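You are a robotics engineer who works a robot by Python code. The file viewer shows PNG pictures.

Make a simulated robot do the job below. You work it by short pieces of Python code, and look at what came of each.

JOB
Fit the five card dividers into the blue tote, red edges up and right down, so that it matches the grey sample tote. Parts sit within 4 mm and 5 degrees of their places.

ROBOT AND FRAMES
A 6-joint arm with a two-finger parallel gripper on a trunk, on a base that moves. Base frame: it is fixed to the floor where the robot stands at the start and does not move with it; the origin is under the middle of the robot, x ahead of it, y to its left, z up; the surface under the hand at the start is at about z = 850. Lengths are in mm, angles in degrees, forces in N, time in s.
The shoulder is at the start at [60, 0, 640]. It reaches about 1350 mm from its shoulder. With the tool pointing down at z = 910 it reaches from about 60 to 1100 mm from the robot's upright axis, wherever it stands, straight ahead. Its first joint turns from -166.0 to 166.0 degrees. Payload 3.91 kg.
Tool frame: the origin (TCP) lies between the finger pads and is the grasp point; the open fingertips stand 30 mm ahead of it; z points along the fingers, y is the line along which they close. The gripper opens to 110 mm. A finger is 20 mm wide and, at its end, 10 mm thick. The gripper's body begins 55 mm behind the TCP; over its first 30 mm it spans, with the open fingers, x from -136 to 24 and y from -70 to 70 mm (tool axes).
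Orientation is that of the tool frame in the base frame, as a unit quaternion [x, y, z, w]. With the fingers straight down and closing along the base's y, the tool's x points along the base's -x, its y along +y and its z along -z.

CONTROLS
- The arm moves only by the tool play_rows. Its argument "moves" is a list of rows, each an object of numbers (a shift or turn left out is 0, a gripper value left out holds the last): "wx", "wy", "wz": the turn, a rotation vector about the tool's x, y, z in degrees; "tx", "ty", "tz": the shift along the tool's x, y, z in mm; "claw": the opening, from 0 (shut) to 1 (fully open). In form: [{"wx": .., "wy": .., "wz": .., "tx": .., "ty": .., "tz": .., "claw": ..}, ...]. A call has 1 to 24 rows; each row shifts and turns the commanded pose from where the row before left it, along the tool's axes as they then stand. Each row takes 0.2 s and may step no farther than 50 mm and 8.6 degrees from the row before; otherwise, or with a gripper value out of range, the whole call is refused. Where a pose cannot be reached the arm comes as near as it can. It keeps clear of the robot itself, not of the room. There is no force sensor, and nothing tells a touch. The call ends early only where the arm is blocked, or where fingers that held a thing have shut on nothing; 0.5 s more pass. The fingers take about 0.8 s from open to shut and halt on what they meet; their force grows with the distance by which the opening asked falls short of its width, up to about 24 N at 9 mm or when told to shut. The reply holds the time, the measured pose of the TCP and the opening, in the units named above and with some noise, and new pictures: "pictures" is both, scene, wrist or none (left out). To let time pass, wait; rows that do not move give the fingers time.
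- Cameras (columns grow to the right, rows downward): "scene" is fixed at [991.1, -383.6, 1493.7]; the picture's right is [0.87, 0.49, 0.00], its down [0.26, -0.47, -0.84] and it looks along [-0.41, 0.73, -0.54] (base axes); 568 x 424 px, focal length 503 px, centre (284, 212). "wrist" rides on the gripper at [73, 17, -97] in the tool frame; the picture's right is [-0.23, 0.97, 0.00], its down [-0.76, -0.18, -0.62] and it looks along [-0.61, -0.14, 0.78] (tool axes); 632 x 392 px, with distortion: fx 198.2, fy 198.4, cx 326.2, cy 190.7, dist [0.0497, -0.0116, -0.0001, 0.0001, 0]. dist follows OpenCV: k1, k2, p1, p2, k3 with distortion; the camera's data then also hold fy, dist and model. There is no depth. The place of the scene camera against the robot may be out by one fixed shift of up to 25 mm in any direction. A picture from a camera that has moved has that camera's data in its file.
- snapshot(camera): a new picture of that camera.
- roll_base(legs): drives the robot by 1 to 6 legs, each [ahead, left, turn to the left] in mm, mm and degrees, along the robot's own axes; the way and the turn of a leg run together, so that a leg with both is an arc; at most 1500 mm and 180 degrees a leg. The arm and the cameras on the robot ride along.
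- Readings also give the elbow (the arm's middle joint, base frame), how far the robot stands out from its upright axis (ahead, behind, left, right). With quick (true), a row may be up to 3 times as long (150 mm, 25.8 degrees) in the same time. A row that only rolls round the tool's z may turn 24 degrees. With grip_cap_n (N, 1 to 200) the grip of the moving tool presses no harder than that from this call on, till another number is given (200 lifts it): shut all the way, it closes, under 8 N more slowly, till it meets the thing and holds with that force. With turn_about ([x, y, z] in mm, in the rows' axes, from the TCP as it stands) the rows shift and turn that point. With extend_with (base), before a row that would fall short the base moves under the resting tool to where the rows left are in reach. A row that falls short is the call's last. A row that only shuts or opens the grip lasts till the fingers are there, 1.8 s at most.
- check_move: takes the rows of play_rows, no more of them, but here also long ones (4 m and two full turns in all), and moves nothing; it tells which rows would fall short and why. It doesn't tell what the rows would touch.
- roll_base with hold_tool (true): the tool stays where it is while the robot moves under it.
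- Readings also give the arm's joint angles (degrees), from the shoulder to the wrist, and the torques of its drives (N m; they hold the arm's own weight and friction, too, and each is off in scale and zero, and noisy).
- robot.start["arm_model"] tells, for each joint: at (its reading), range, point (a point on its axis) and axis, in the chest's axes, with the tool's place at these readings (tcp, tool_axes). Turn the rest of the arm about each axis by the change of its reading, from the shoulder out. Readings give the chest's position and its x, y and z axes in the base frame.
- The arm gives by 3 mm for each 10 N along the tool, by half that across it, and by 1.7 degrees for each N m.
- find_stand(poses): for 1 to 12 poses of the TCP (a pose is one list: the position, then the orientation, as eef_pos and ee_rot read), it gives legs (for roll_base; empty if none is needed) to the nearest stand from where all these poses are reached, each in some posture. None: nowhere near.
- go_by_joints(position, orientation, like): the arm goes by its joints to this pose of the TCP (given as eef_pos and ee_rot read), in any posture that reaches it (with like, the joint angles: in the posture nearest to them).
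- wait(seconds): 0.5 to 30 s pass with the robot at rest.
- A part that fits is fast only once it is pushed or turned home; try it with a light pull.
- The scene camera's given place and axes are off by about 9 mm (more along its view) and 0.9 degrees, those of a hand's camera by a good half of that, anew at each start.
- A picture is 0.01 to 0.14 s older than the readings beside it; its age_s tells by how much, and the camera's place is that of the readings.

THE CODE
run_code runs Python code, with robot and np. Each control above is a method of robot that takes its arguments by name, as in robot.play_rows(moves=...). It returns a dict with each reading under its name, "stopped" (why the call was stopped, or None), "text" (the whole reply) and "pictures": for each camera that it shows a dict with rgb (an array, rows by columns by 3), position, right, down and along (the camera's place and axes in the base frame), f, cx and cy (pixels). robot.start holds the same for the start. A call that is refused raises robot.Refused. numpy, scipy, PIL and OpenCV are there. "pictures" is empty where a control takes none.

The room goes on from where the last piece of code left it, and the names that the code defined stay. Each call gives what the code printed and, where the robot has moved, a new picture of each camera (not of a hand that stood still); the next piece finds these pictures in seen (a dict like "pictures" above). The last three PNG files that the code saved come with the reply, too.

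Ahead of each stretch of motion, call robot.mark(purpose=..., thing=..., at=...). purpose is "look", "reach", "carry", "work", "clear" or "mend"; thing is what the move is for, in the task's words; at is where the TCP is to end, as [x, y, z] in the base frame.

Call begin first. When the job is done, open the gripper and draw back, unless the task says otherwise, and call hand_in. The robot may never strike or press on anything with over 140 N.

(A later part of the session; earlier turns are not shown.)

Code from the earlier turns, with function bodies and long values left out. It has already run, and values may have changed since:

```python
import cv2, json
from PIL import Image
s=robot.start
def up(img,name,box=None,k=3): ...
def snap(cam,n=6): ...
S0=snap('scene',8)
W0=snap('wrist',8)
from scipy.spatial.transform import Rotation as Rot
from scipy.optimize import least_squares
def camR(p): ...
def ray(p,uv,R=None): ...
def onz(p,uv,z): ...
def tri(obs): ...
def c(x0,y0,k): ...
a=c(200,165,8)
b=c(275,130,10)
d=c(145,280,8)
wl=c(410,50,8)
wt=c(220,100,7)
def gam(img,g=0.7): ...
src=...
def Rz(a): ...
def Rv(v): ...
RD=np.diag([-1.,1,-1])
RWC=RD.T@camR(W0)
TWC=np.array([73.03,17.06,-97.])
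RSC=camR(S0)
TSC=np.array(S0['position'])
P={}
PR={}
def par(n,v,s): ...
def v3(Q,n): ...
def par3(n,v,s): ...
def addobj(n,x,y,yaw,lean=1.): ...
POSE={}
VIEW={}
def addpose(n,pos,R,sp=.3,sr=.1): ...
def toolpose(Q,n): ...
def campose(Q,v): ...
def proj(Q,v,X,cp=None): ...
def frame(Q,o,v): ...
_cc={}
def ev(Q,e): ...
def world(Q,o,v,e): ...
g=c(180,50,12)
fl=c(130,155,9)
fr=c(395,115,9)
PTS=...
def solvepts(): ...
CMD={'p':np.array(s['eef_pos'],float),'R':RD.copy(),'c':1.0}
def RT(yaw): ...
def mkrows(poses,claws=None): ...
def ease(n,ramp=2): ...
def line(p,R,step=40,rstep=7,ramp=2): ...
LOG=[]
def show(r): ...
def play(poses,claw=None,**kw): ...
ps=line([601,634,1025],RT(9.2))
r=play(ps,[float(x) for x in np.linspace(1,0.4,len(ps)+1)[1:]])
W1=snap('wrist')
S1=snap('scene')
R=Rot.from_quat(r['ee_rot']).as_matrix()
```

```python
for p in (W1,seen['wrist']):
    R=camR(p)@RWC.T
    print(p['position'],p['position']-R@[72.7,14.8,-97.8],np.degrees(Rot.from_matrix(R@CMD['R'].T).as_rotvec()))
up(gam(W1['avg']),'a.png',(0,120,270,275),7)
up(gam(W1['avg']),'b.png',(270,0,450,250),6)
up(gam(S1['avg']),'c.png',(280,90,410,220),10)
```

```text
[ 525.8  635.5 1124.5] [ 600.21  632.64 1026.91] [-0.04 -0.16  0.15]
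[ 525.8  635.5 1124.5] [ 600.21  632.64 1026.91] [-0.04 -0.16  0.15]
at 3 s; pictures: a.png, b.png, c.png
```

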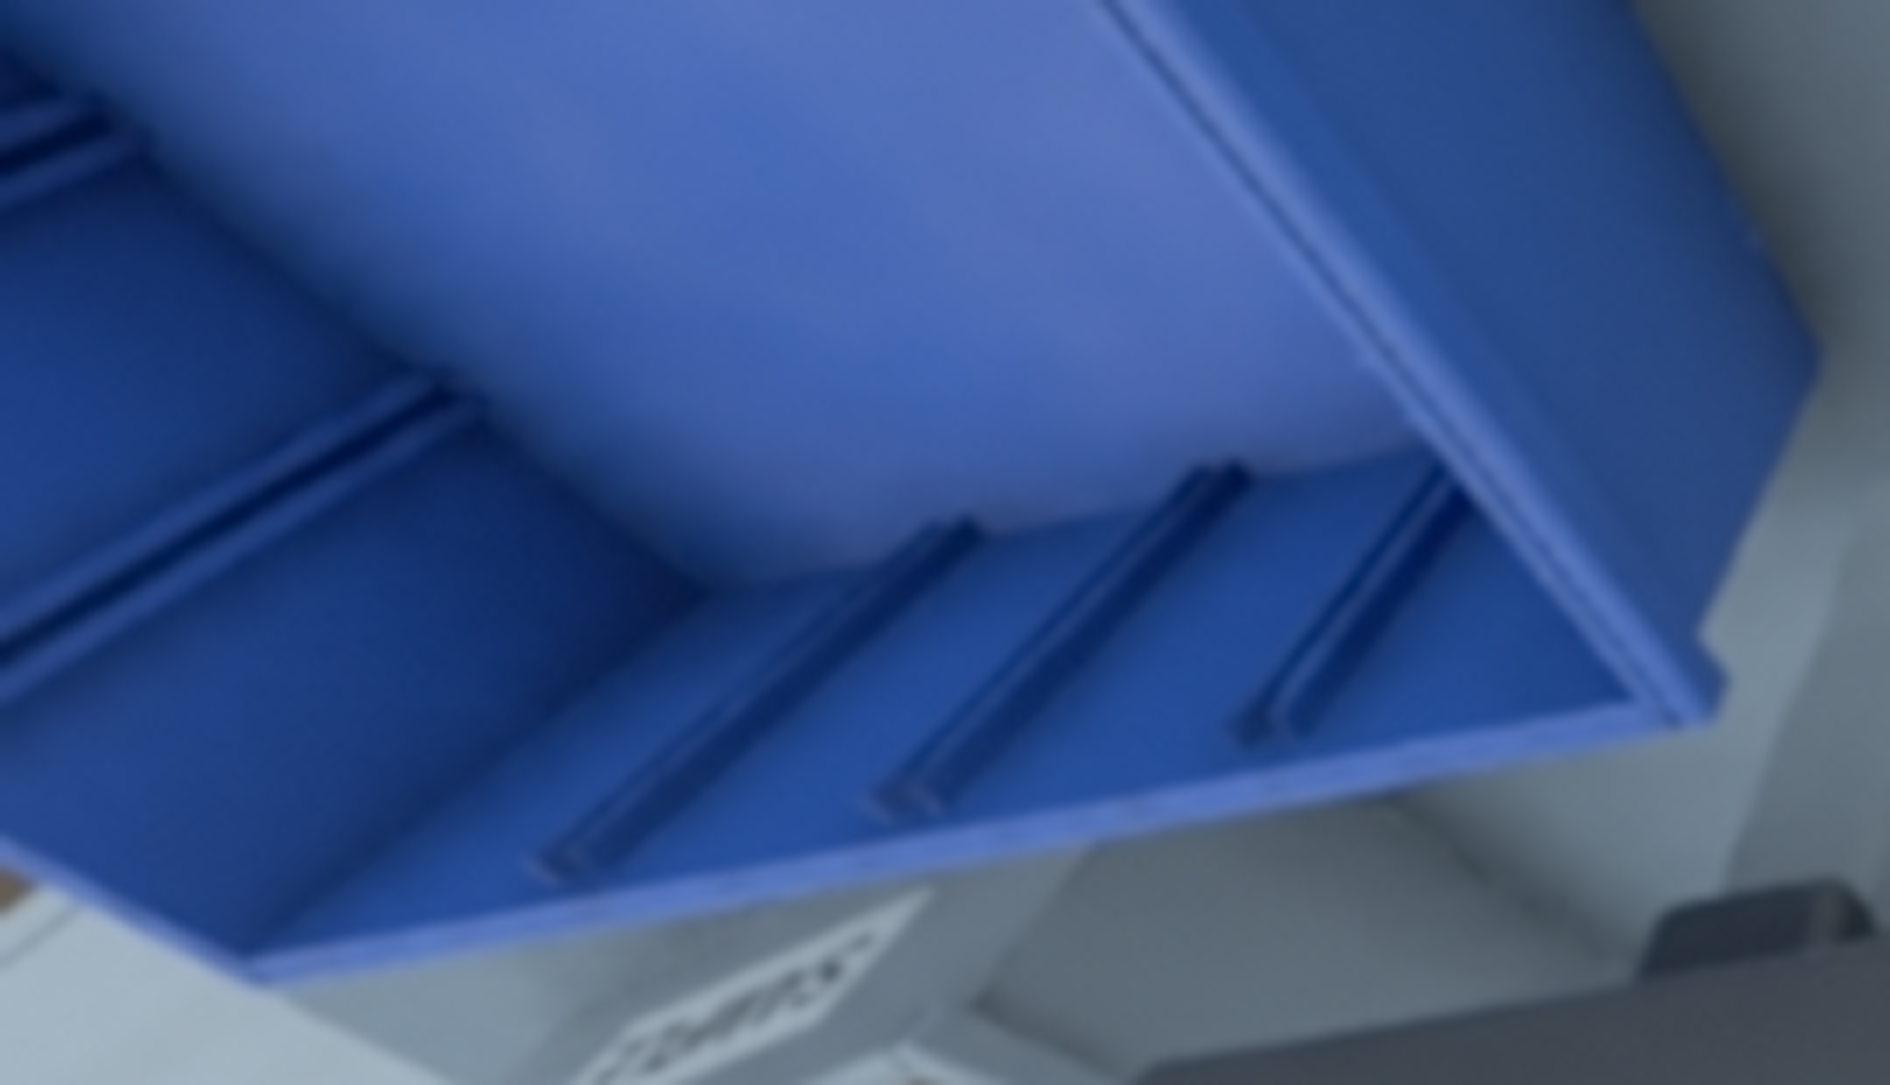

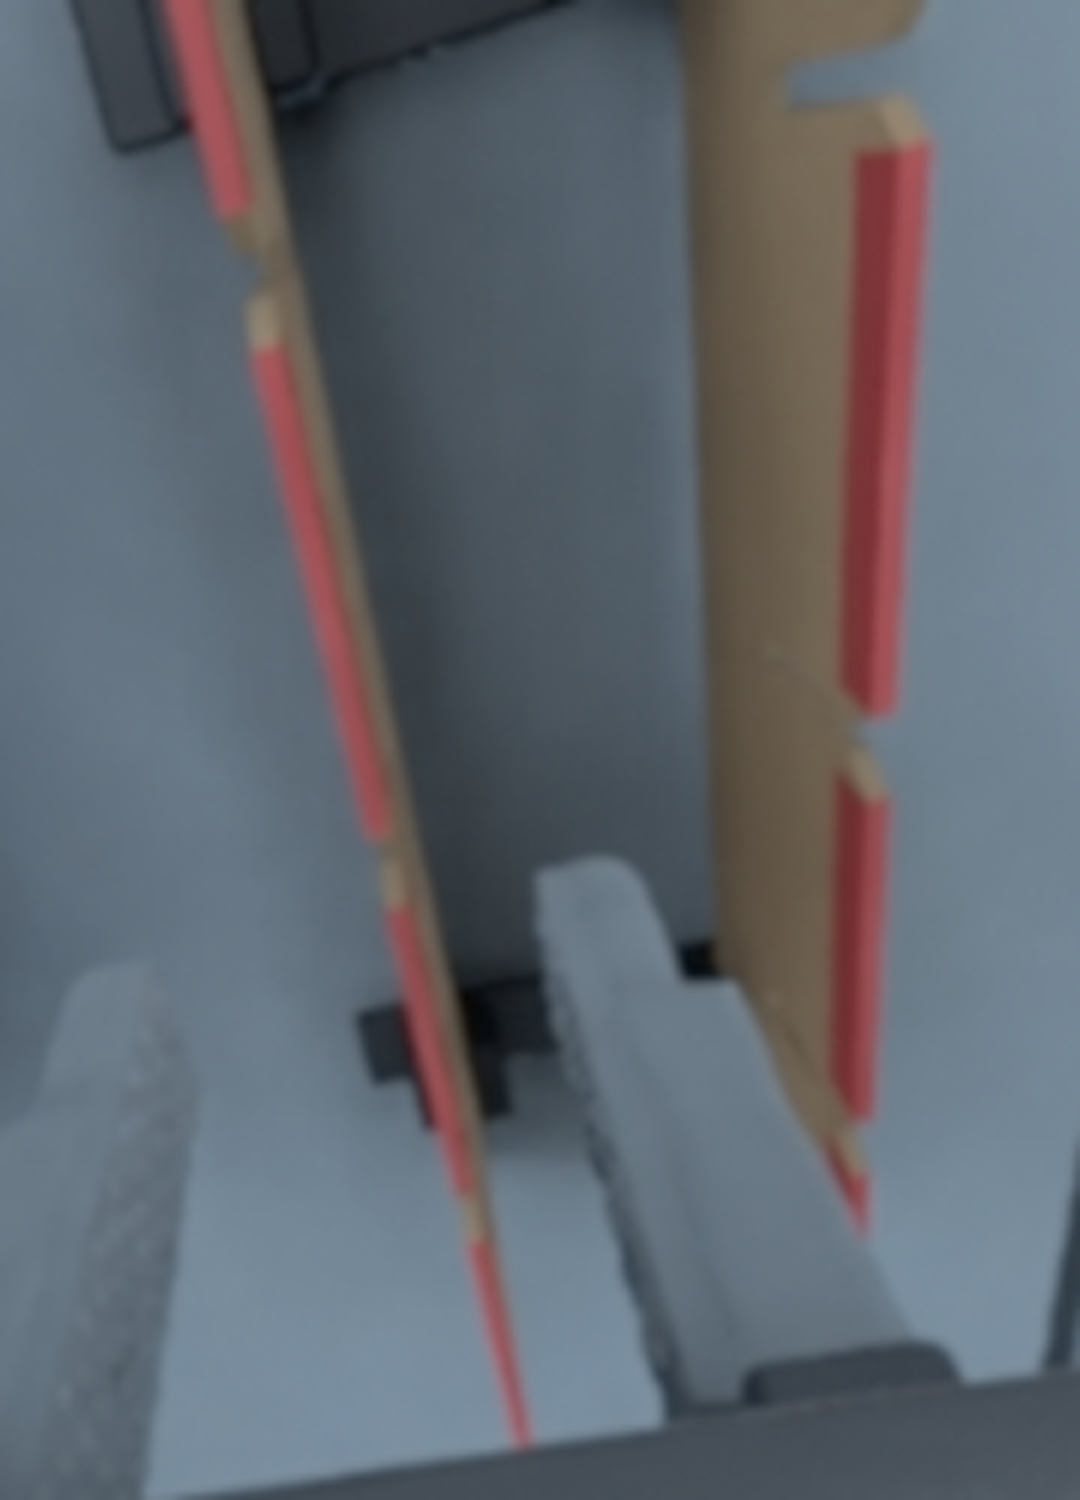

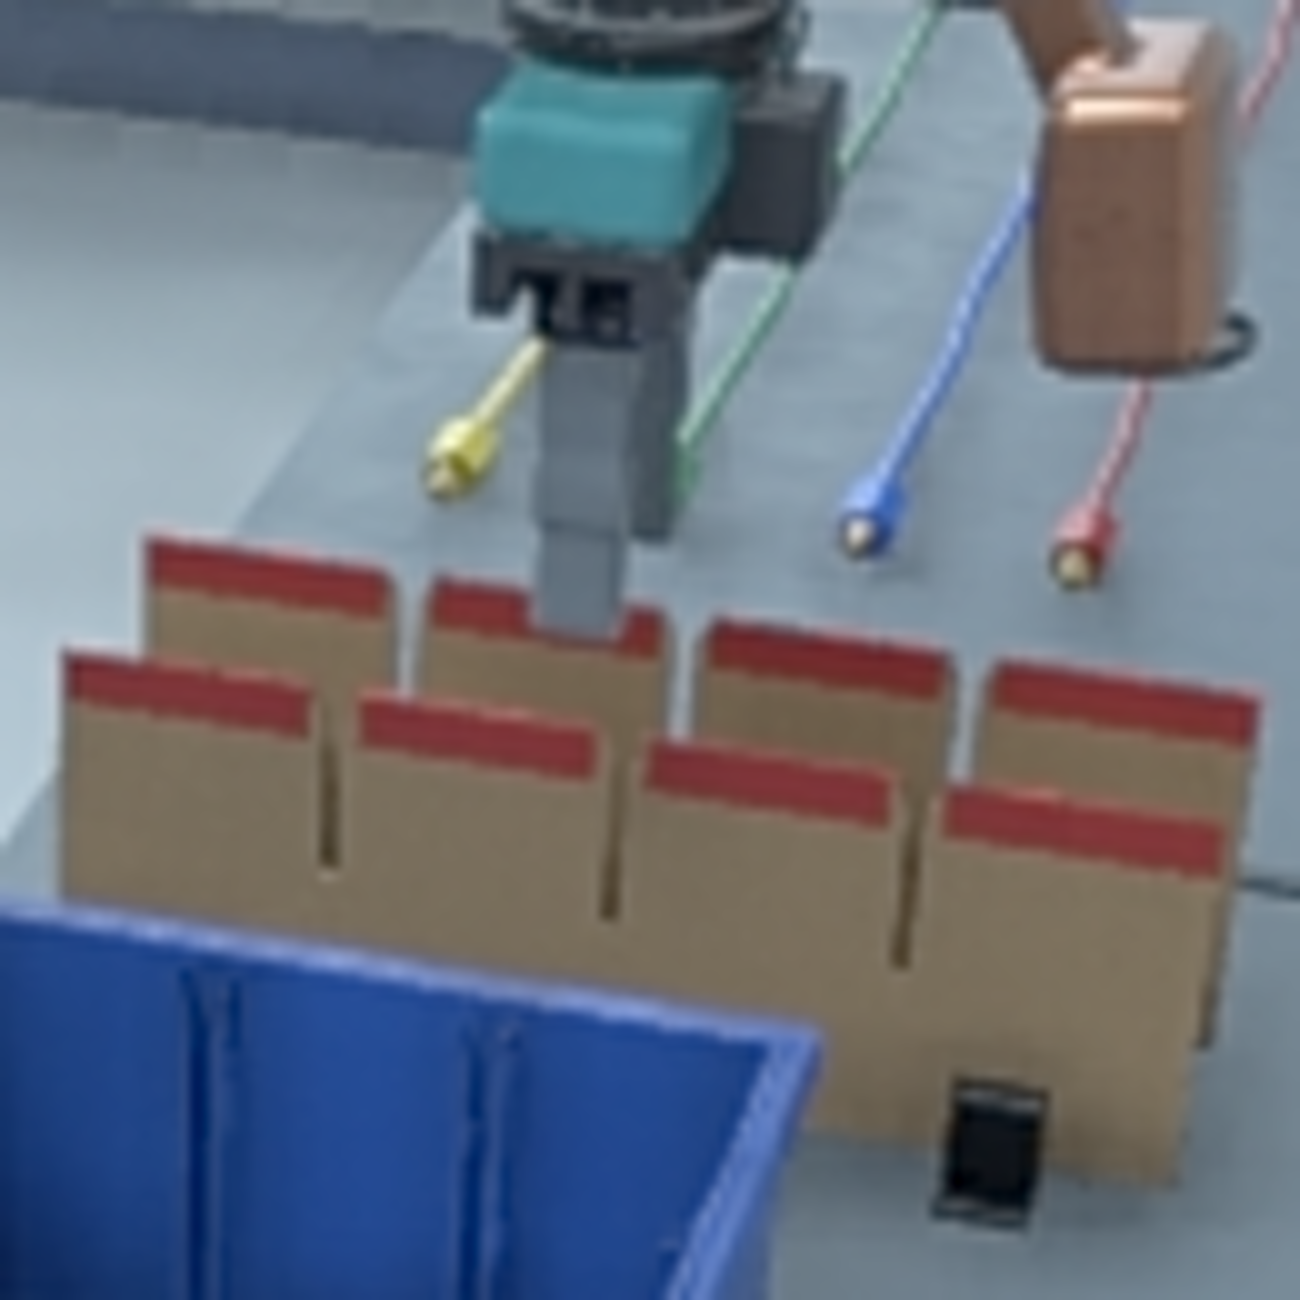

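```python
src2=r'''
from scipy.ndimage import map_coordinates, gaussian_filter1d
OBJS={}; GRIP={}
def boxes(Q,v):
    B=[]
    def add(o,lo,hi): t,R=frame(Q,o,v); B.append((o,t,R,np.array(lo,float),np.array(hi,float)))
    for o in OBJS[v]:
        if o[0]=='T':
            RL,RW,TH,l,w,rd=[Q[k] for k in('RL','RW','TH','lip','wall','rimd')]
            for sg in(1,-1):
                for (a_,b_,z0,e) in((l+w,l,0,l),(l+w,0,TH-rd,0)):
                    xs=sorted([sg*(RL-a_),sg*(RL-b_)]);ys=sorted([sg*(RW-a_),sg*(RW-b_)])
                    add(o,[xs[0],-RW+e,z0],[xs[1],RW-e,TH]);add(o,[-RL+e,ys[0],z0],[RL-e,ys[1],TH])
        else:
            L=Q['LL'] if 'L' in o else Q['SL']; add(o,[-L,-Q['DT']/2,0],[L,Q['DT']/2,Q['DH']])
    gw=GRIP[v[1:]]/2
    for sg in(1,-1):
        for th,z1 in((10,30),(18,2)):
            ys=sorted([sg*gw,sg*(gw+th)]); add('G',[-11,ys[0],-60],[11,ys[1],z1])
        ys=sorted([sg*gw,sg*(gw+22)]); add('G',[-14,ys[0],-80],[14,ys[1],-52])
    if v[0]=='s': add('G',[-136,-70,-330],[60,70,-55])
    return B
def blocked(B,o,X,eps=.6):
    D=X-o; Ln=np.linalg.norm(D,axis=1); D=D/Ln[:,None]; hit=np.zeros(len(X),bool)
    for n,t,R,lo,hi in B:
        oo=(o-t)@R; dd=D@R; dd=np.where(np.abs(dd)<1e-9,1e-9,dd)
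        m=-1.5 if n=='G' else .05
        t1=(lo+m-oo)/dd;t2=(hi-m-oo)/dd; a_=np.minimum(t1,t2).max(1); b_=np.maximum(t1,t2).min(1)
        hit|=(a_<b_)&(a_<Ln-eps)&(b_>0)
    return hit
def cand(Q,v):
    E=[];cp=campose(Q,v)[0]
    for o in OBJS[v]:
        t,R=frame(Q,o,v); cl=(cp-t)@R
        if o[0]=='T':
            for ax in(0,1):
                A,Bn=('RL','RW') if ax==0 else ('RW','RL')
                def pt(a_,b_,z): return f'{a_},{b_},{z}' if ax==0 else f'{b_},{a_},{z}'
                for sg in(1,-1):
                    out=sg*cl[ax]>Q[A]
                    if not out: E.append((o,pt(f'{sg}*{A}',f'-{Bn}','TH'),pt(f'{sg}*{A}',Bn,'TH'),1))
                    else: E.append((o,pt(f'{sg}*({A}-lip)',f'-{Bn}+lip','0'),pt(f'{sg}*({A}-lip)',f'{Bn}-lip','0'),.7))
                    if sg*cl[ax]<Q[A]-30: E.append((o,pt(f'{sg}*({A}-lip-wall)',f'-{Bn}+lip+wall','TH'),pt(f'{sg}*({A}-lip-wall)',f'{Bn}-lip-wall','TH'),1))
            for sx in(1,-1):
                for sy in(1,-1):
                    if (sx*cl[0]>Q['RL']-Q['lip'])!=(sy*cl[1]>Q['RW']-Q['lip']): E.append((o,f'{sx}*(RL-lip),{sy}*(RW-lip),0',f'{sx}*(RL-lip),{sy}*(RW-lip),TH-rimd',1))
        else:
            Ln='LL' if 'L' in o else 'SL'; sy=1 if cl[1]>0 else -1
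            segs=[('-LL','-pL-gp'),('-pL+gp','-gp'),('gp','pL-gp'),('pL+gp','LL')] if Ln=='LL' else [('-SL','0'),('0','SL')]
            face=abs(cl[1])/max(1,cl[2]-Q['DH'])
            for x0,x1 in segs:
                E.append((o,f'{x0},{-sy}*DT/2,DH',f'{x1},{-sy}*DT/2,DH',.7))
                if face>.3: E.append((o,f'{x0},{sy}*DT/2,DH-RB',f'{x1},{sy}*DT/2,DH-RB',.5))
            if o not in INTOTE: E.append((o,f'-{Ln},{sy}*DT/2,0',f'{Ln},{sy}*DT/2,0',.7))
            for sx in(1,-1):
                yy=-sy if sx*cl[0]>Q[Ln] else sy
                if o not in INTOTE: E.append((o,f'{sx}*{Ln},{yy}*DT/2,0',f'{sx}*{Ln},{yy}*DT/2,DH',1))
    return E
INTOTE=set()
def measure(v,rng=2.,edges=None,Q=None):
    Q=Q or P; img=VIEW[v]['avg']; B=boxes(Q,v); cp=campose(Q,v); out=[]
    for o,ea,eb,wt_ in (edges or cand(Q,v)):
        A,Bp=world(Q,o,v,ea),world(Q,o,v,eb); ts=np.linspace(0,1,600); X=A+np.outer(ts,Bp-A)
        Y=(X-cp[0])@cp[1]; uv=proj(Q,v,X,cp)
        ok=(Y[:,2]>10)&(np.hypot(Y[:,0],Y[:,1])<2*Y[:,2])&(uv[:,0]>4)&(uv[:,1]>4)&(uv[:,0]<img.shape[1]-4)&(uv[:,1]<img.shape[0]-4)&~blocked(B,cp[0],X)
        if v[0]=='w': ok&=(uv[:,1]<268-(uv[:,0]-163)*.152)|(uv[:,0]<155-(uv[:,1]-272)*.66)|(uv[:,0]>527+(uv[:,1]-219))
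        sl=np.r_[0,np.cumsum(np.minimum(np.linalg.norm(np.diff(uv,axis=0),axis=1),20))]
        bad=np.r_[sl[~ok],0,sl[-1]]; ok&=np.abs(sl[:,None]-bad[None]).min(1)>3.5
        idx=[];last=-9
        for i in np.where(ok)[0]:
            if sl[i]-last>=3: idx.append(i);last=sl[i]
        T=[];M=[];N=[];Dd=[]
        for i in idx:
            tg=uv[i+1]-uv[i-1];tg/=np.linalg.norm(tg);n=np.array([-tg[1],tg[0]])
            ss=np.arange(-rng-2,rng+2.01,.1); pts=uv[i]+ss[:,None,None]*n+np.arange(-2,2.1,1)[None,:,None]*tg-.5
            pr=np.stack([map_coordinates(img[...,k],[pts[...,1],pts[...,0]],order=1,mode='nearest').mean(1) for k in range(3)],1)
            gr=gaussian_filter1d(pr,5,axis=0,order=1)*10
            gm=gr.mean(1,keepdims=True); gg=np.linalg.norm(gr-gm*.5,axis=1)
            k=20+np.argmax(gg[20:-20])
            if k in(20,len(ss)-21) or gg[k]<3: continue
            T.append(ts[i]);M.append(uv[i]+ss[k]*n);N.append(n);Dd.append(ss[k])
        if len(T)<3 or len(T)<.4*len(idx): continue
        T,M,N,Dd=map(np.array,(T,M,N,Dd)); xs=np.interp(T,ts,sl); keep=np.abs(Dd-np.median(Dd))<1.2
        for _ in range(3):
            if keep.sum()<3: break
            cf=np.polyfit(xs[keep],Dd[keep],1); keep=np.abs(Dd-np.polyval(cf,xs))<.45
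        if keep.sum()<3 or keep.mean()<.5: continue
        out.append(dict(v=v,o=o,a=ea,b=eb,T=T[keep],M=M[keep],N=N[keep],w=wt_/np.sqrt(.15**2*keep.sum()/2+.25**2)))
    return out
MEAS={}; EXTRA=[]
def eres(Q,e,cp=None):
    t,R=frame(Q,e['o'],e['v']); A=t+R@ev(Q,e['a']);B=t+R@ev(Q,e['b'])
    return ((proj(Q,e['v'],A+np.outer(e['T'],B-A),cp)-e['M'])*e['N']).sum(1)
SD={}
def solve(free=None,views=None,pr=True):
    names=list(free or P); views=views or list(VIEW)
    pts=[p for p in PTS if p[0] in views]
    def f(x):
        Q=dict(P);Q.update(zip(names,x)); cps={v:campose(Q,v) for v in views}
        r=[(proj(Q,p[0],world(Q,p[1],p[0],p[2]),cps[p[0]])[0]-p[3])/(p[4] if len(p)>4 else .6) for p in pts]
        for v in views: r+=[eres(Q,e,cps[v])*e['w'] for e in MEAS.get(v,[])]
        r.append([(Q[n]-PR[n][0])/PR[n][1] for n in names]); r.append([float(ev(Q,e))/s_ for e,s_ in EXTRA])
        return np.concatenate(r)
    x0=np.array([P[n] for n in names]); sc=np.array([min(1,PR[n][1]) for n in names])
    r=least_squares(lambda y:f(x0+(y-1)*sc),np.ones(len(names)),loss='soft_l1',f_scale=1.,diff_step=1e-4,max_nfev=12,ftol=1e-5,x_scale='jac')
    P.update(zip(names,x0+(r.x-1)*sc)); SD.update(zip(names,np.sqrt(np.diag(np.linalg.pinv(r.jac.T@r.jac)))*sc))
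    if pr: print('; '.join(f'{n} {P[n]:.2f}±{SD[n]:.2f}' for n in names if not n.startswith('p_') and PR[n][1]>.02), 'f',P['sf'],P['wf'])
def report(views,th=.35):
    for v in views:
        rs=[eres(P,e) for e in MEAS.get(v,[])]
        if rs: print(v,len(rs),'rms %.2f'%np.sqrt(np.mean(np.concatenate(rs)**2)),'pose',v3(P,'p_'+v[1:]+'t'),v3(P,'p_'+v[1:]+'r'))
        for e,x in zip(MEAS.get(v,[]),rs):
            if np.sqrt((x**2).mean())>th: print('    ',e['o'],e['a'],'|',e['b'],len(x),'%.2f %.2f'%(x.mean(),x.std()))
        for p in PTS:
            if p[0]==v:
                x=proj(P,v,world(P,p[1],v,p[2]))[0]-p[3]
                if np.abs(x).max()>2.5*th: print('    pt',p[1:3],x)
def overlay(v,name,box=None,k=3,extra=[],g_=.7,model=True):
    img=gam(VIEW[v]['avg'],g_); box=box or (0,0,img.shape[1],img.shape[0])
    im=cv2.resize(np.ascontiguousarray(img[box[1]:box[3],box[0]:box[2]]),None,fx=k,fy=k,interpolation=cv2.INTER_CUBIC)
    tr=lambda uv:np.round(((np.array(uv)-box[:2])*k-.5)*16).astype(np.int32)
    for e in (MEAS.get(v,[]) if model else []):
        A,B=world(P,e['o'],v,e['a']),world(P,e['o'],v,e['b'])
        cv2.polylines(im,[tr(proj(P,v,A+np.outer(e['T'],B-A)))],False,(0,255,0),1,cv2.LINE_AA,4)
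        for m in e['M']: cv2.circle(im,tuple(int(q) for q in tr(m)),20,(255,255,0),-1,cv2.LINE_AA,4)
    for o,ea,eb in extra:
        A,B=world(P,o,v,ea),world(P,o,v,eb)
        cv2.polylines(im,[tr(proj(P,v,A+np.outer(np.linspace(0,1,20),B-A)))],False,(255,120,255),1,cv2.LINE_AA,4)
    Image.fromarray(im).save(name)
'''
exec(src2)
par('gp',6,2)
def addview(n,r,W,S,objs):
    Rc=camR(W)@RWC.T; pc=W['position']-Rc@OFF
    Rq=Rot.from_quat(r['ee_rot']).as_matrix()
    Rm=Rot.from_matrix([Rc,Rq]).mean().as_matrix()
    addpose(n,(pc+r['eef_pos'])/2,Rm,.5,.1); GRIP[n]=r['grip_width']
    print('pose cam',pc-CMD['p'],np.degrees(Rot.from_matrix(Rc@CMD['R'].T).as_rotvec()),' read',r['eef_pos']-CMD['p'],np.degrees(Rot.from_matrix(Rq@CMD['R'].T).as_rotvec()),'off',Rc.T@(W['position']-r['eef_pos']))
    VIEW['w'+n]=W;OBJS['w'+n]=objs
    if S is not None: VIEW['s'+n]=S;OBJS['s'+n]=objs
OFF=np.array([73,14.4,-98.])
ALL=['T','L1','L2','S1','S2','S3']
OBJS['s0']=OBJS['w0']=ALL;GRIP['0']=110
for i in range(3): PR[f'p_0t{i}']=(0,.5)
addview('1',r,W1,S1,ALL)
e1=c(0,120,7);e2=c(270,0,6);e3=c(280,90,10)
PTS+=[('w1','T','-RL,-RW,TH',e1(255,990)),('w1','T','RL,-RW,TH',e1(1712,722)),('w1','T','RL-lip,-RW+lip,0',e1(1822,355)),('w1','T','RL-lip,RW-lip,0',(510/3,20/3)),
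('w1','T','RL,-RW,TH-rimd',e1(1730,678)),('w1','T','-RL+lip+wall,-RW+lip+wall,fl',e1(705,595)),('s0','T','RL-lip-wall,RW-lip-wall,fl',a(605,430)),
('w1','L1','-pL-gp,0,DH',e2(236,216),.4),('w1','L1','-pL+gp,0,DH',e2(265,347),.4),('w1','L1','-gp,0,DH',e2(377,838),.4),('w1','L1','gp,0,DH',e2(396,906),.4),('w1','L1','pL+gp,0,DH',e2(477,1241),.4),
('w1','L2','-pL+gp,0,DH',e2(914,146),.4),('w1','L2','-gp,0,DH',e2(884,716),.4),('w1','L2','gp,0,DH',e2(879,799),.4),('w1','L2','pL-gp,0,DH',e2(866,1120),.4),
('w1','G','fw,22,fz',e2(535,872)),('w1','G','fw,-22,fz',e2(153,958)),('w1','G','-fw,-22,fz',e2(200,1085)),
('s1','G','fw,-32,fz',e3(533,633)),('s1','G','-fw,-32,fz',e3(615,642)),('s1','G','-fw,22,fz',e3(668,543))]
import time;t0=time.time()
solve()
for it in range(2):
    for v in('s0','w0','w1'): MEAS[v]=measure(v,1.5)
    solve(pr=it==1)
report(VIEW);print(time.time()-t0)
overlay('s0','a.png',(140,130,420,424),5);overlay('w0','b.png',(120,40,580,280),4);overlay('w1','c.png',(0,0,460,280),4)
```

```text
pose cam [-0.56 -0.92  1.71] [-0.04 -0.16  0.15]  read [ 0.1 -1.6  1. ] [-0.11 -0.12 -0.02] off [ 73.54  15.18 -98.71]
sct0 3.55±5.33; sct1 15.23±5.42; sct2 5.34±4.58; scr0 0.28±0.19; scr1 0.42±0.23; scr2 0.52±0.18; wct0 -1.69±0.55; wct1 -3.10±0.51; wct2 5.61±0.66; wcr0 -0.10±0.18; wcr1 0.14±0.18; wcr2 0.22±0.18; zt 852.12±1.66; RL 151.25±1.01; RW 101.48±0.65; TH 104.68±1.20; lip 5.85±0.53; wall 2.81±0.73; fl 4.24±1.25; rimd 9.59±1.04; LL 141.18±0.87; SL 92.28±0.71; DH 98.87±0.94; DT 3.65±1.00; RB 12.00±3.00; pL 69.84±0.50; pS 61.00±5.00; fw 9.56±0.20; fz 29.99±0.30; dz 6.00±1.29; Tx 619.60±1.66; Ty 358.82±1.51; Ta 99.86±0.26; L1x 601.95±1.80; L1y 634.64±1.76; L1a 9.62±0.31; L1l -0.59±0.58; L2x 590.27±1.92; L2y 702.96±1.97; L2a 9.79±0.29; L2l -0.11±0.60; S1x 663.09±2.24; S1y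 114.09±2.52; S1a 9.56±0.53; S1l -0.01±0.64; S2x 673.09±2.43; S2y 55.86±2.78; S2a 9.57±0.51; S2l -0.07±0.62; S3x 683.02±2.62; S3y -1.78±3.12; S3a 9.99±0.50; S3l 0.16±0.65; gp 5.75±0.11 f -0.000772590929018831 -0.0005217371454215274
sct0 4.16±3.52; sct1 0.67±3.76; sct2 11.66±2.16; scr0 0.23±0.07; scr1 0.87±0.17; scr2 0.46±0.11; wct0 -1.46±0.45; wct1 -2.57±0.39; wct2 6.26±0.63; wcr0 -0.40±0.12; wcr1 -0.03±0.13; wcr2 0.41±0.15; zt 849.51±0.99; RL 153.82±0.55; RW 103.28±0.36; TH 107.12±0.50; lip 6.03±0.18; wall 3.00±0.17; fl 4.82±1.13; rimd 10.90±1.07; LL 142.76±0.46; SL 92.72±0.34; DH 99.16±0.50; DT 3.33±0.15; RB 13.16±0.25; pL 71.06±0.33; pS 61.00±5.00; fw 9.59±0.20; fz 29.98±0.30; dz 6.13±0.50; Tx 623.23±1.01; Ty 355.96±0.80; Ta 99.53±0.18; L1x 606.30±0.95; L1y 636.91±0.59; L1a 9.42±0.17; L1l -0.07±0.13; L2x 594.96±1.03; L2y 706.12±0.75; L2a 9.70±0.19; L2l 0.12±0.14; S1x 665.03±1.60; S1y 108.75±1.69; S1a 9.84±0.26; S1l -0.08±0.53; S2x 674.79±1.76; S2y 49.72±1.87; S2a 9.60±0.25; S2l 0.08±0.49; S3x 684.98±1.90; S3y -9.22±1.92; S3a 9.58±0.23; S3l 0.14±0.24; gp 5.83±0.11 f -0.0003607572989272982 -0.007007763717902491
s0 47 rms 0.21 pose [ 0.57  0.03 -0.05] [ 0.09 -0.02 -0.02]
     L1 -pL+gp,1*DT/2,DH | -gp,1*DT/2,DH 6 -0.43 0.12
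     L1 gp,1*DT/2,DH | pL-gp,1*DT/2,DH 6 -0.45 0.14
     L1 pL+gp,1*DT/2,DH | LL,1*DT/2,DH 8 -0.38 0.11
     L2 -LL,-1*DT/2,DH-RB | -pL-gp,-1*DT/2,DH-RB 6 0.43 0.06
     L2 -pL+gp,-1*DT/2,DH-RB | -gp,-1*DT/2,DH-RB 6 0.38 0.05
     S1 -SL,1*DT/2,DH | 0,1*DT/2,DH 16 0.05 0.40
     S1 0,-1*DT/2,DH-RB | SL,-1*DT/2,DH-RB 17 -0.37 0.09
    pt ('T', '-RL,-RW,TH') [0.48 1.21]
    pt ('T', '-RL+lip,-RW+lip,0') [-0.92  0.28]
w0 25 rms 0.25 pose [ 0.57  0.03 -0.05] [ 0.09 -0.02 -0.02]
     T 1*(RL-lip-wall),-RW+lip+wall,TH | 1*(RL-lip-wall),RW-lip-wall,TH 17 0.48 0.24
     L2 -1*LL,1*DT/2,0 | -1*LL,1*DT/2,DH 17 -0.22 0.36
     S2 -SL,-1*DT/2,DH | 0,-1*DT/2,DH 3 -0.69 0.05
     S3 -SL,-1*DT/2,DH | 0,-1*DT/2,DH 7 0.22 0.34
    pt ('L2', '-pL,0,DH/2') [1.06 0.68]
    pt ('G', 'fw,55,fz') [-1.11 -0.49]
w1 19 rms 0.17 pose [-0.59 -0.03  0.05] [-0.03 -0.   -0.02]
    pt ('T', '-RL+lip+wall,-RW+lip+wall,fl') [ 0.93 -0.27]
8.336561679840088
at 3 s; pictures: a.png, b.png, c.png
```

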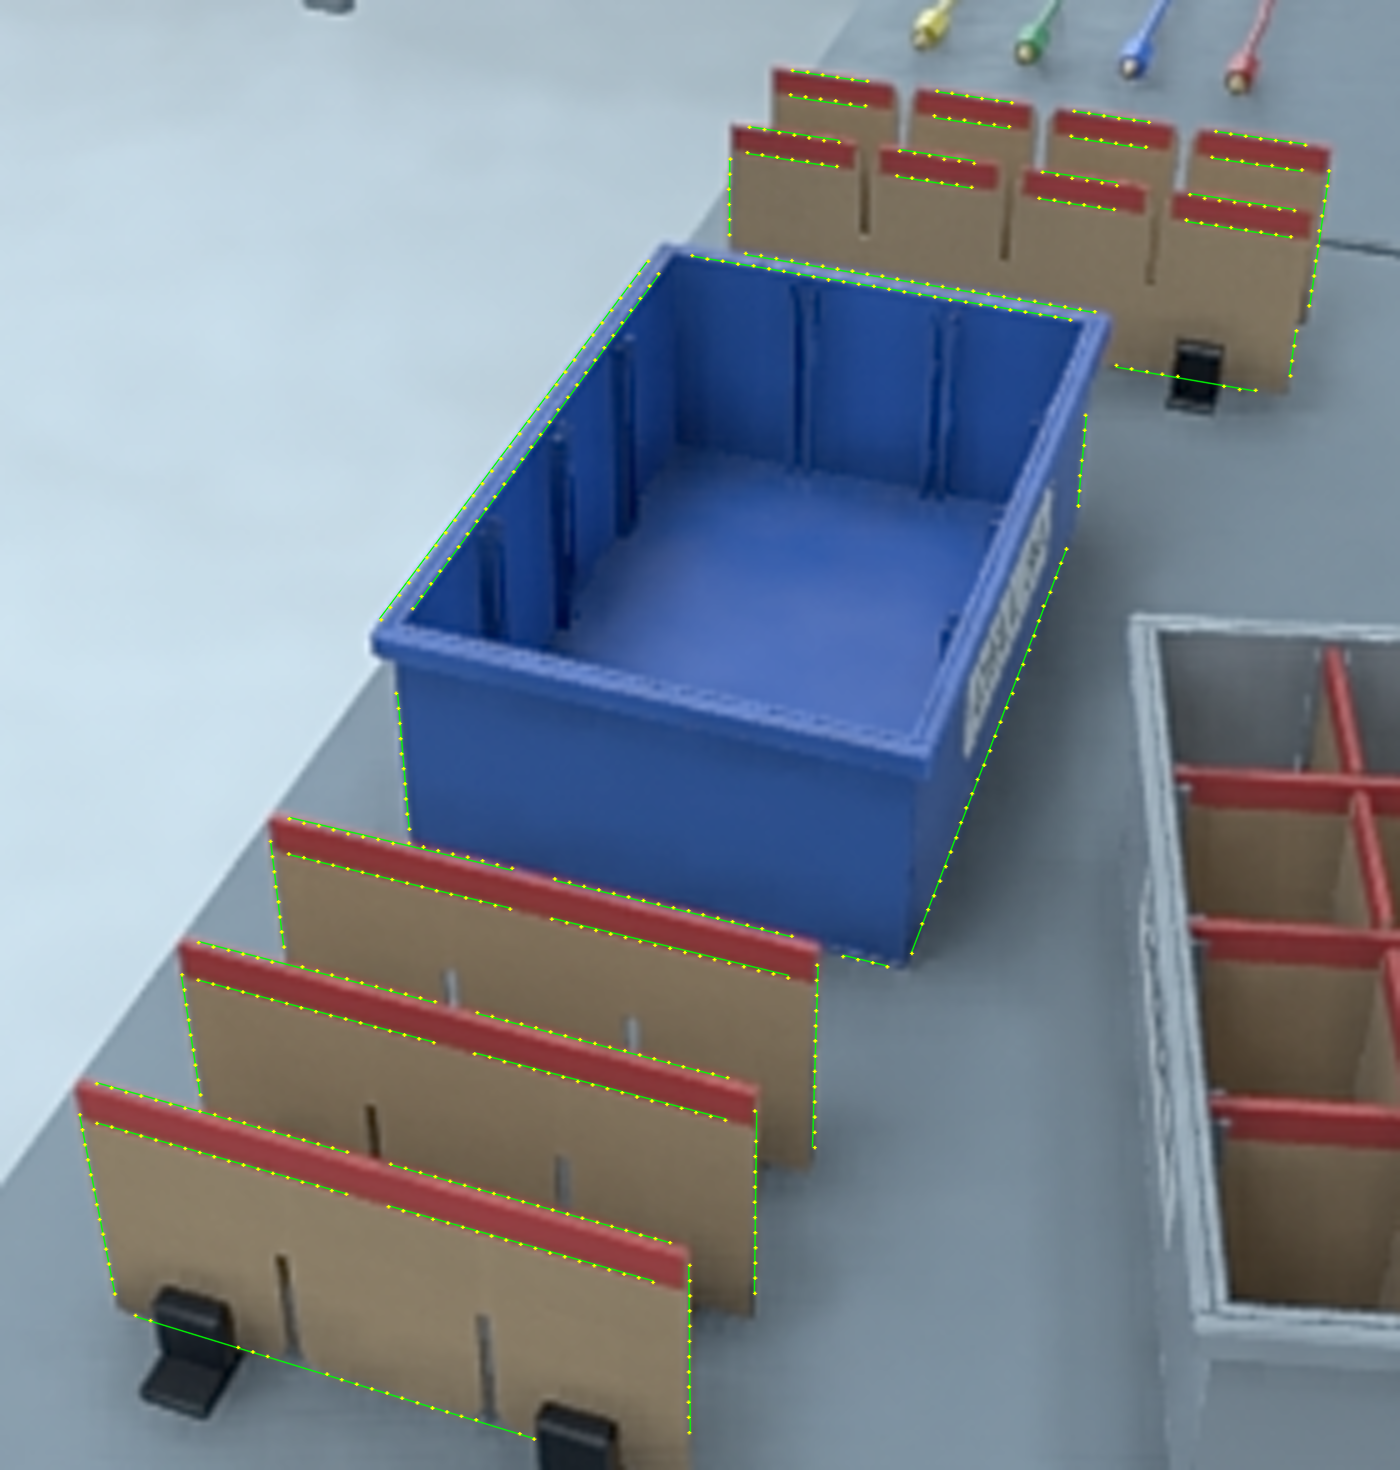

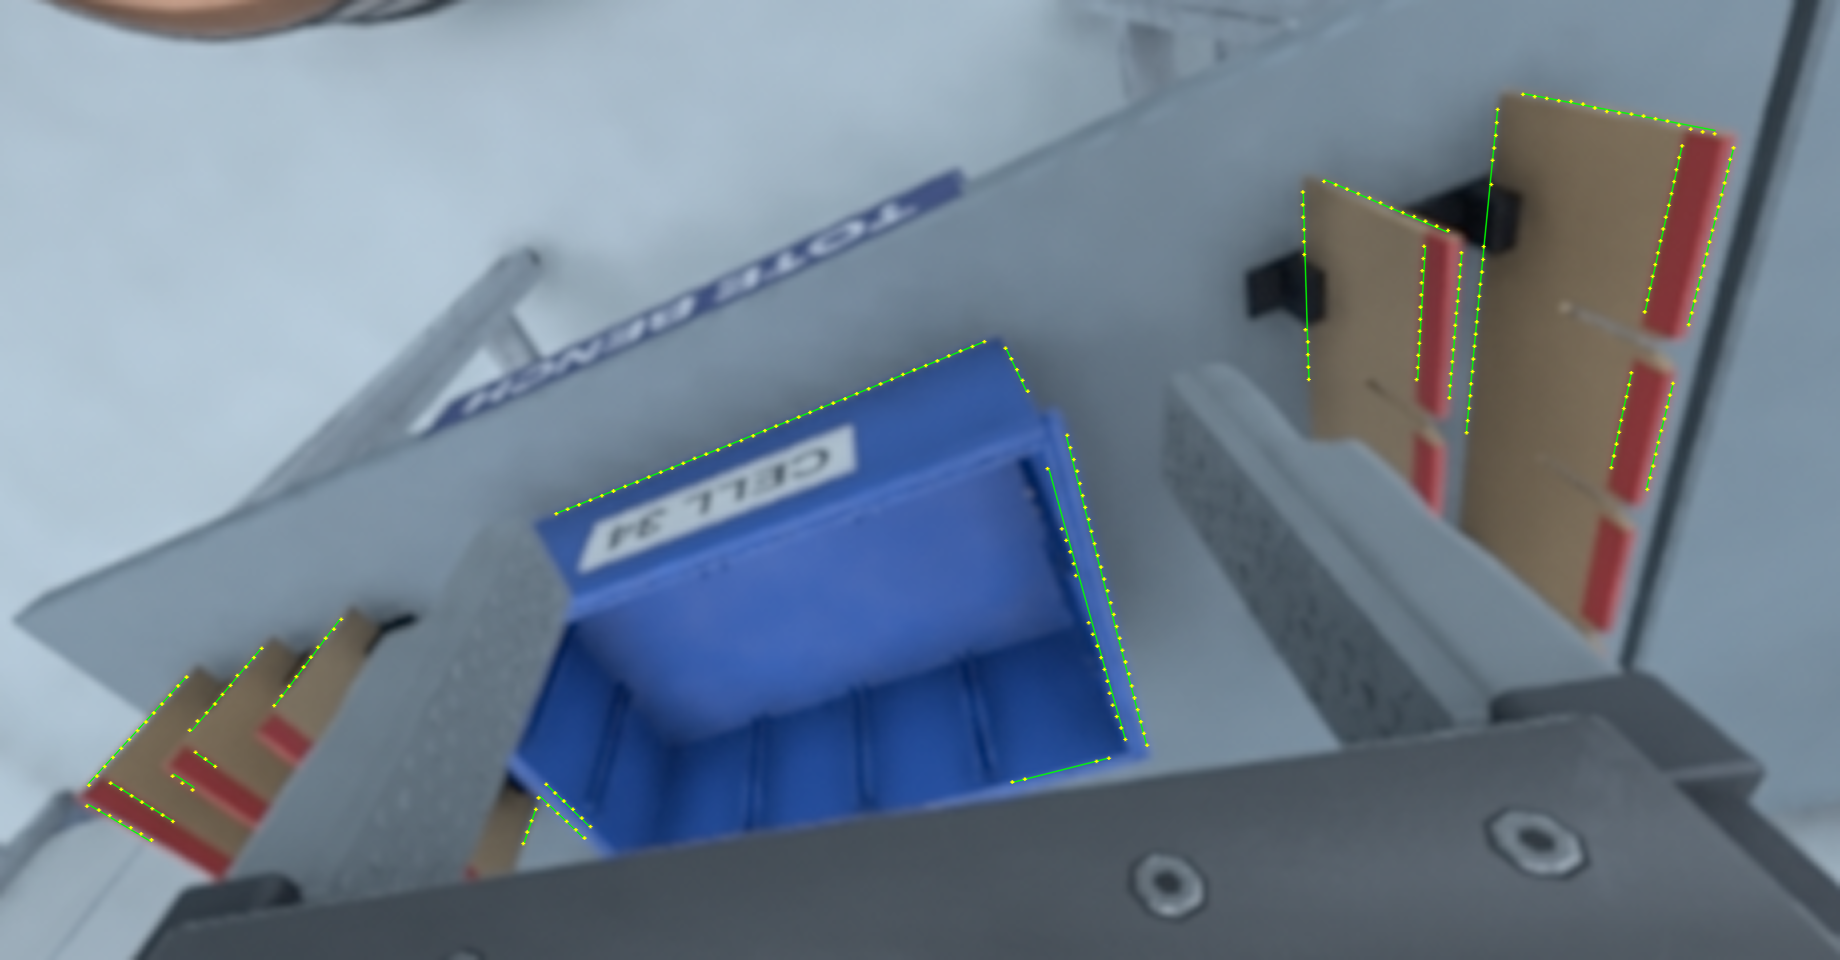

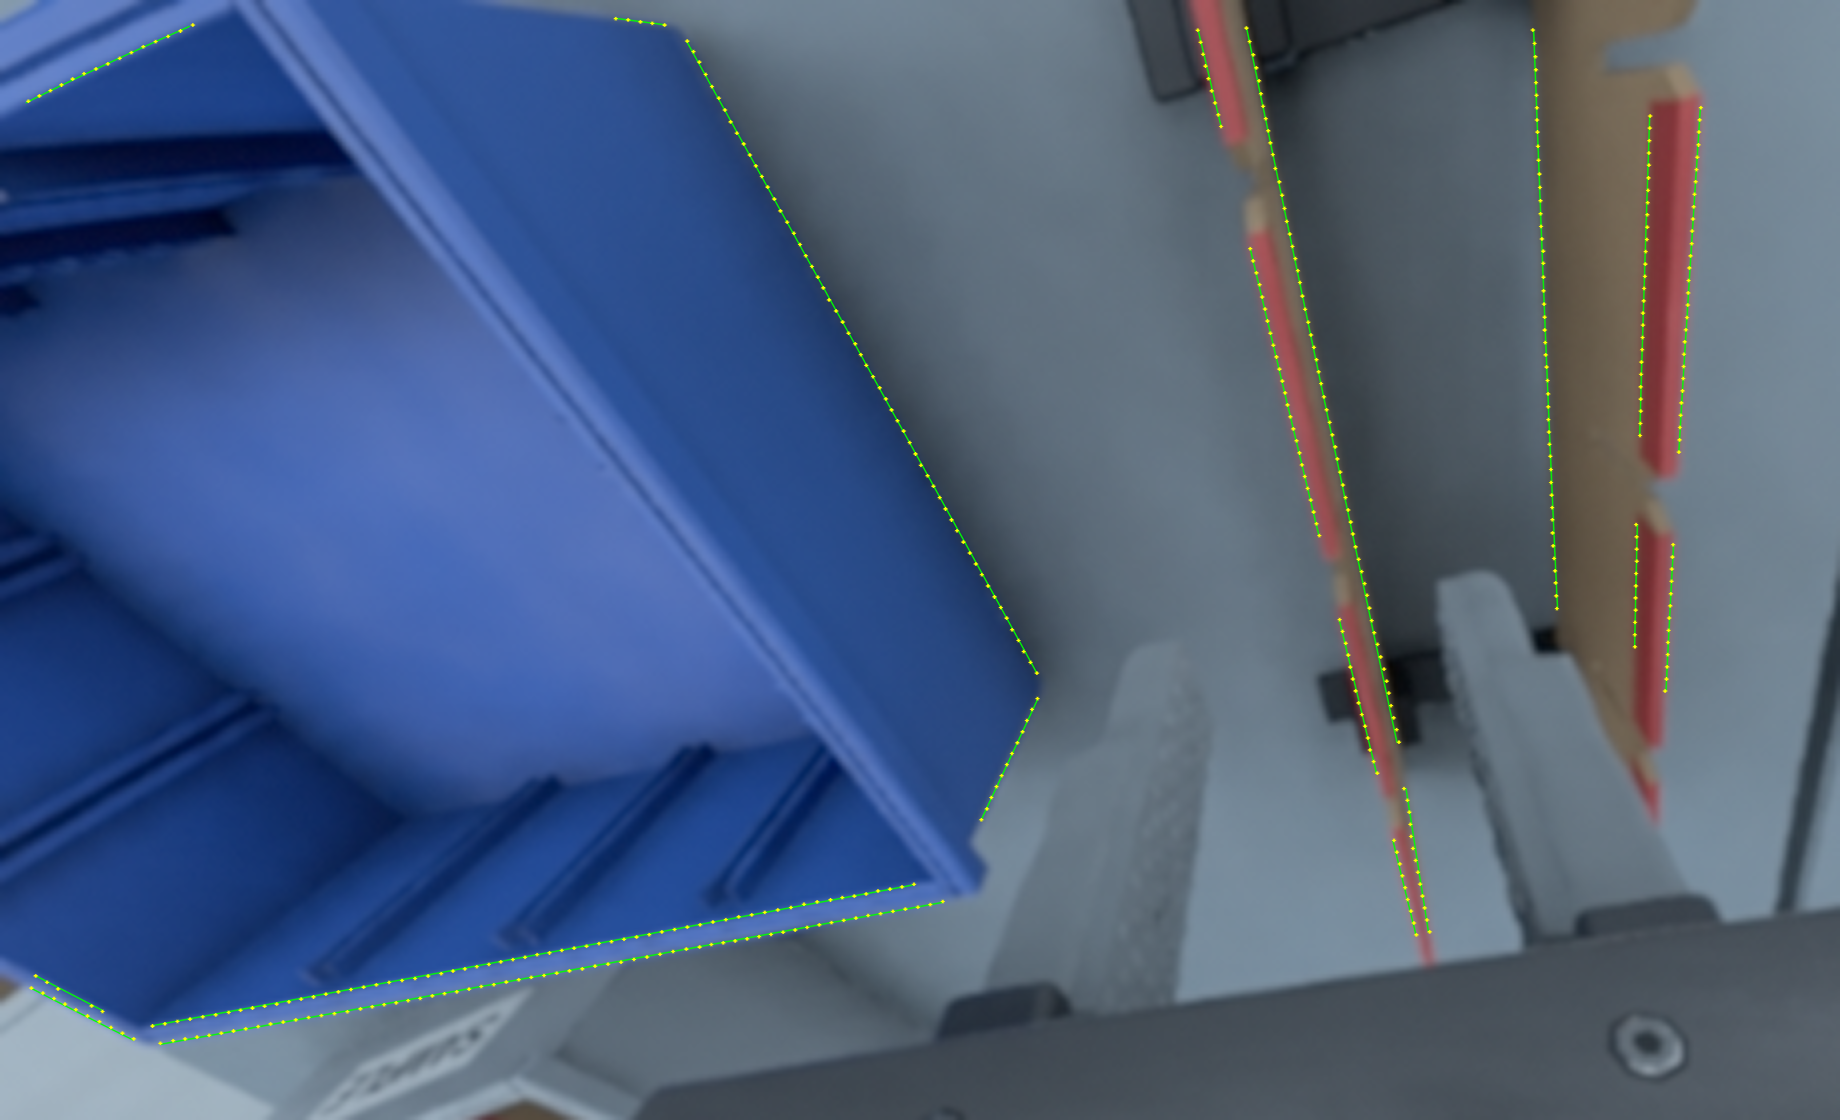

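```python
PR['wf']=(0,.01);PR['sf']=(0,.01)
par('wcx',0,2);par('wcy',0,2);par('wk1',0,.005);par('wk2',0,.002);par('wfy',0,.001);par('sk1',0,.01);par('scx',0,2);par('scy',0,2)
def proj(Q,v,X,cp=None):
    t,R=cp if cp is not None else campose(Q,v); Y=(np.atleast_2d(X)-t)@R; x=Y[:,0]/Y[:,2]; y=Y[:,1]/Y[:,2]; r2=x*x+y*y
    if v[0]=='s':
        f=503.3*(1+Q['sf'])*(1+Q['sk1']*r2); return np.c_[284+Q['scx']+f*x,212+Q['scy']+f*y]
    k=1+(.0497+Q['wk1'])*r2+(-.0116+Q['wk2'])*r2*r2; p1,p2=-1e-4,1e-4
    xd=x*k+2*p1*x*y+p2*(r2+2*x*x); yd=y*k+p1*(r2+2*y*y)+2*p2*x*y
    return np.c_[326.2+Q['wcx']+198.2*(1+Q['wf'])*xd,190.7+Q['wcy']+198.4*(1+Q['wf']+Q['wfy'])*yd]
EXTRA[:]=[('L1a-L2a',.3),('S1a-S2a',.3),('S3a-S2a',.3)]
for it in range(2):
    for v in('s0','w0','w1'): MEAS[v]=measure(v,1.5)
    solve(pr=it==1)
print({k:round(P[k],4) for k in('wk1','wk2','wfy','sk1')})
report(VIEW)
def rel(o,n,e='0,0,DH'):
    t,R=toolpose(P,n); return R.T@(world(P,o,'w'+n,e)-t)
print(rel('L1','1'))
```

```text
sct0 4.20±4.52; sct1 -1.71±6.16; sct2 13.81±3.91; scr0 0.29±0.24; scr1 0.89±0.27; scr2 0.45±0.11; wct0 -1.84±0.48; wct1 -3.02±0.46; wct2 7.00±0.75; wcr0 -0.30±0.16; wcr1 -0.06±0.13; wcr2 0.46±0.14; zt 849.29±1.03; RL 153.99±0.57; RW 103.41±0.38; TH 107.25±0.55; lip 5.85±0.20; wall 3.24±0.20; fl 4.71±1.17; rimd 11.03±1.01; LL 143.16±0.55; SL 92.95±0.38; DH 99.56±0.54; DT 3.30±0.15; RB 13.23±0.25; pL 71.12±0.34; pS 61.00±5.00; fw 9.57±0.20; fz 29.98±0.30; dz 5.97±0.52; Tx 623.20±0.99; Ty 355.95±0.90; Ta 99.49±0.18; L1x 606.48±0.84; L1y 637.59±0.68; L1a 9.47±0.17; L1l 0.15±0.18; L2x 595.14±0.90; L2y 706.93±0.82; L2a 9.71±0.20; L2l 0.43±0.20; S1x 664.88±1.66; S1y 108.36±1.91; S1a 9.81±0.27; S1l 0.13±0.55; S2x 674.65±1.83; S2y 48.93±2.09; S2a 9.64±0.26; S2l 0.12±0.50; S3x 684.75±1.98; S3y -10.13±2.22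; S3a 9.60±0.25; S3l 0.20±0.29; gp 5.84±0.11; wcx -0.11±0.56; wcy 0.12±0.71; scx -0.34±1.86; scy -0.98±2.09 f 4.984034279311572e-06 -0.010136625200106043
{'wk1': np.float64(-0.0027), 'wk2': np.float64(0.0006), 'wfy': np.float64(-0.0003), 'sk1': np.float64(-0.0012)}
s0 47 rms 0.21 pose [ 0.41 -0.11 -0.16] [ 0.04 -0.01 -0.05]
     L1 -LL,1*DT/2,DH | -pL-gp,1*DT/2,DH 7 -0.32 0.16
     L1 -pL+gp,1*DT/2,DH | -gp,1*DT/2,DH 6 -0.43 0.11
     L1 gp,1*DT/2,DH | pL-gp,1*DT/2,DH 6 -0.47 0.12
     L1 pL+gp,1*DT/2,DH | LL,1*DT/2,DH 8 -0.38 0.11
     L2 -LL,-1*DT/2,DH-RB | -pL-gp,-1*DT/2,DH-RB 6 0.40 0.06
     L2 -pL+gp,-1*DT/2,DH-RB | -gp,-1*DT/2,DH-RB 6 0.36 0.05
     S1 -SL,1*DT/2,DH | 0,1*DT/2,DH 16 0.04 0.42
     S1 0,-1*DT/2,DH-RB | SL,-1*DT/2,DH-RB 17 -0.37 0.08
    pt ('T', '-RL,-RW,TH') [0.45 1.15]
    pt ('T', '-RL+lip,-RW+lip,0') [-0.9   0.25]
w0 25 rms 0.25 pose [ 0.41 -0.11 -0.16] [ 0.04 -0.01 -0.05]
     T 1*(RL-lip-wall),-RW+lip+wall,TH | 1*(RL-lip-wall),RW-lip-wall,TH 17 0.52 0.30
     L2 -1*LL,1*DT/2,0 | -1*LL,1*DT/2,DH 17 -0.20 0.36
     S2 -SL,-1*DT/2,DH | 0,-1*DT/2,DH 3 -0.65 0.05
     S3 -SL,-1*DT/2,DH | 0,-1*DT/2,DH 7 0.16 0.36
    pt ('L2', '-pL,0,DH/2') [1.01 0.78]
    pt ('G', 'fw,-55,fz') [0.18 0.93]
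w1 19 rms 0.16 pose [-0.42  0.11  0.16] [ 0.01 -0.   -0.01]
    pt ('T', '-RL+lip+wall,-RW+lip+wall,fl') [ 1.09 -0.26]
[-6.64  3.55 71.7 ]
at 3 s; pictures: none, as the robot has not moved
```

```python
robot.mark(purpose='reach',thing='first long card divider',at=[606.5,638.5,945])
ps=line([606.5,638.6,944.5],RT(9.55),step=22)
r=play(ps,0.22)
W=snap('wrist');S=snap('scene');addview('2',r,W,S,ALL)
def pf(n): return [f'p_{n}{k}{i}' for k in 'tr' for i in range(3)]
MEAS['w2']=measure('w2',3);solve(pf('2'),['w2'],pr=False);MEAS['w2']=measure('w2',1.5)
report(['w2'])
overlay('w2','a.png',(0,0,560,290),3.4)
up(gam(W['avg']),'b.png',(250,0,410,260),6)
up(gam(S['avg']),'c.png',(280,110,410,220),10)
```

```text
t 5.3 pos [606.1, 636.5, 946.6] err [-0.4 -2.1  2.1] roterr [-0.23 -0.02 -0.37] grip 23.8 stopped None
   q [-0.08, 0.997, -0.002, 0.0] j [-49.5, 24.1, 0.0, 71.3, -0.2, 84.4, 40.2] tau [1.85, -47.59, 0.3, -22.49, -0.32, 0.19, -0.37]
pose cam [-0.92  0.06  2.27] [-0.18 -0.13 -0.26]  read [-0.4 -2.1  2.1] [-0.23 -0.02 -0.37] off [ 73.16  16.62 -98.18]
w2 13 rms 0.22 pose [-1.09  0.36  0.99] [ 0.23  0.01 -0.07]
     L1 gp,-1*DT/2,DH | pL-gp,-1*DT/2,DH 8 0.41 0.08
at 5 s; pictures: scene, wrist, a.png, b.png, c.png
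```

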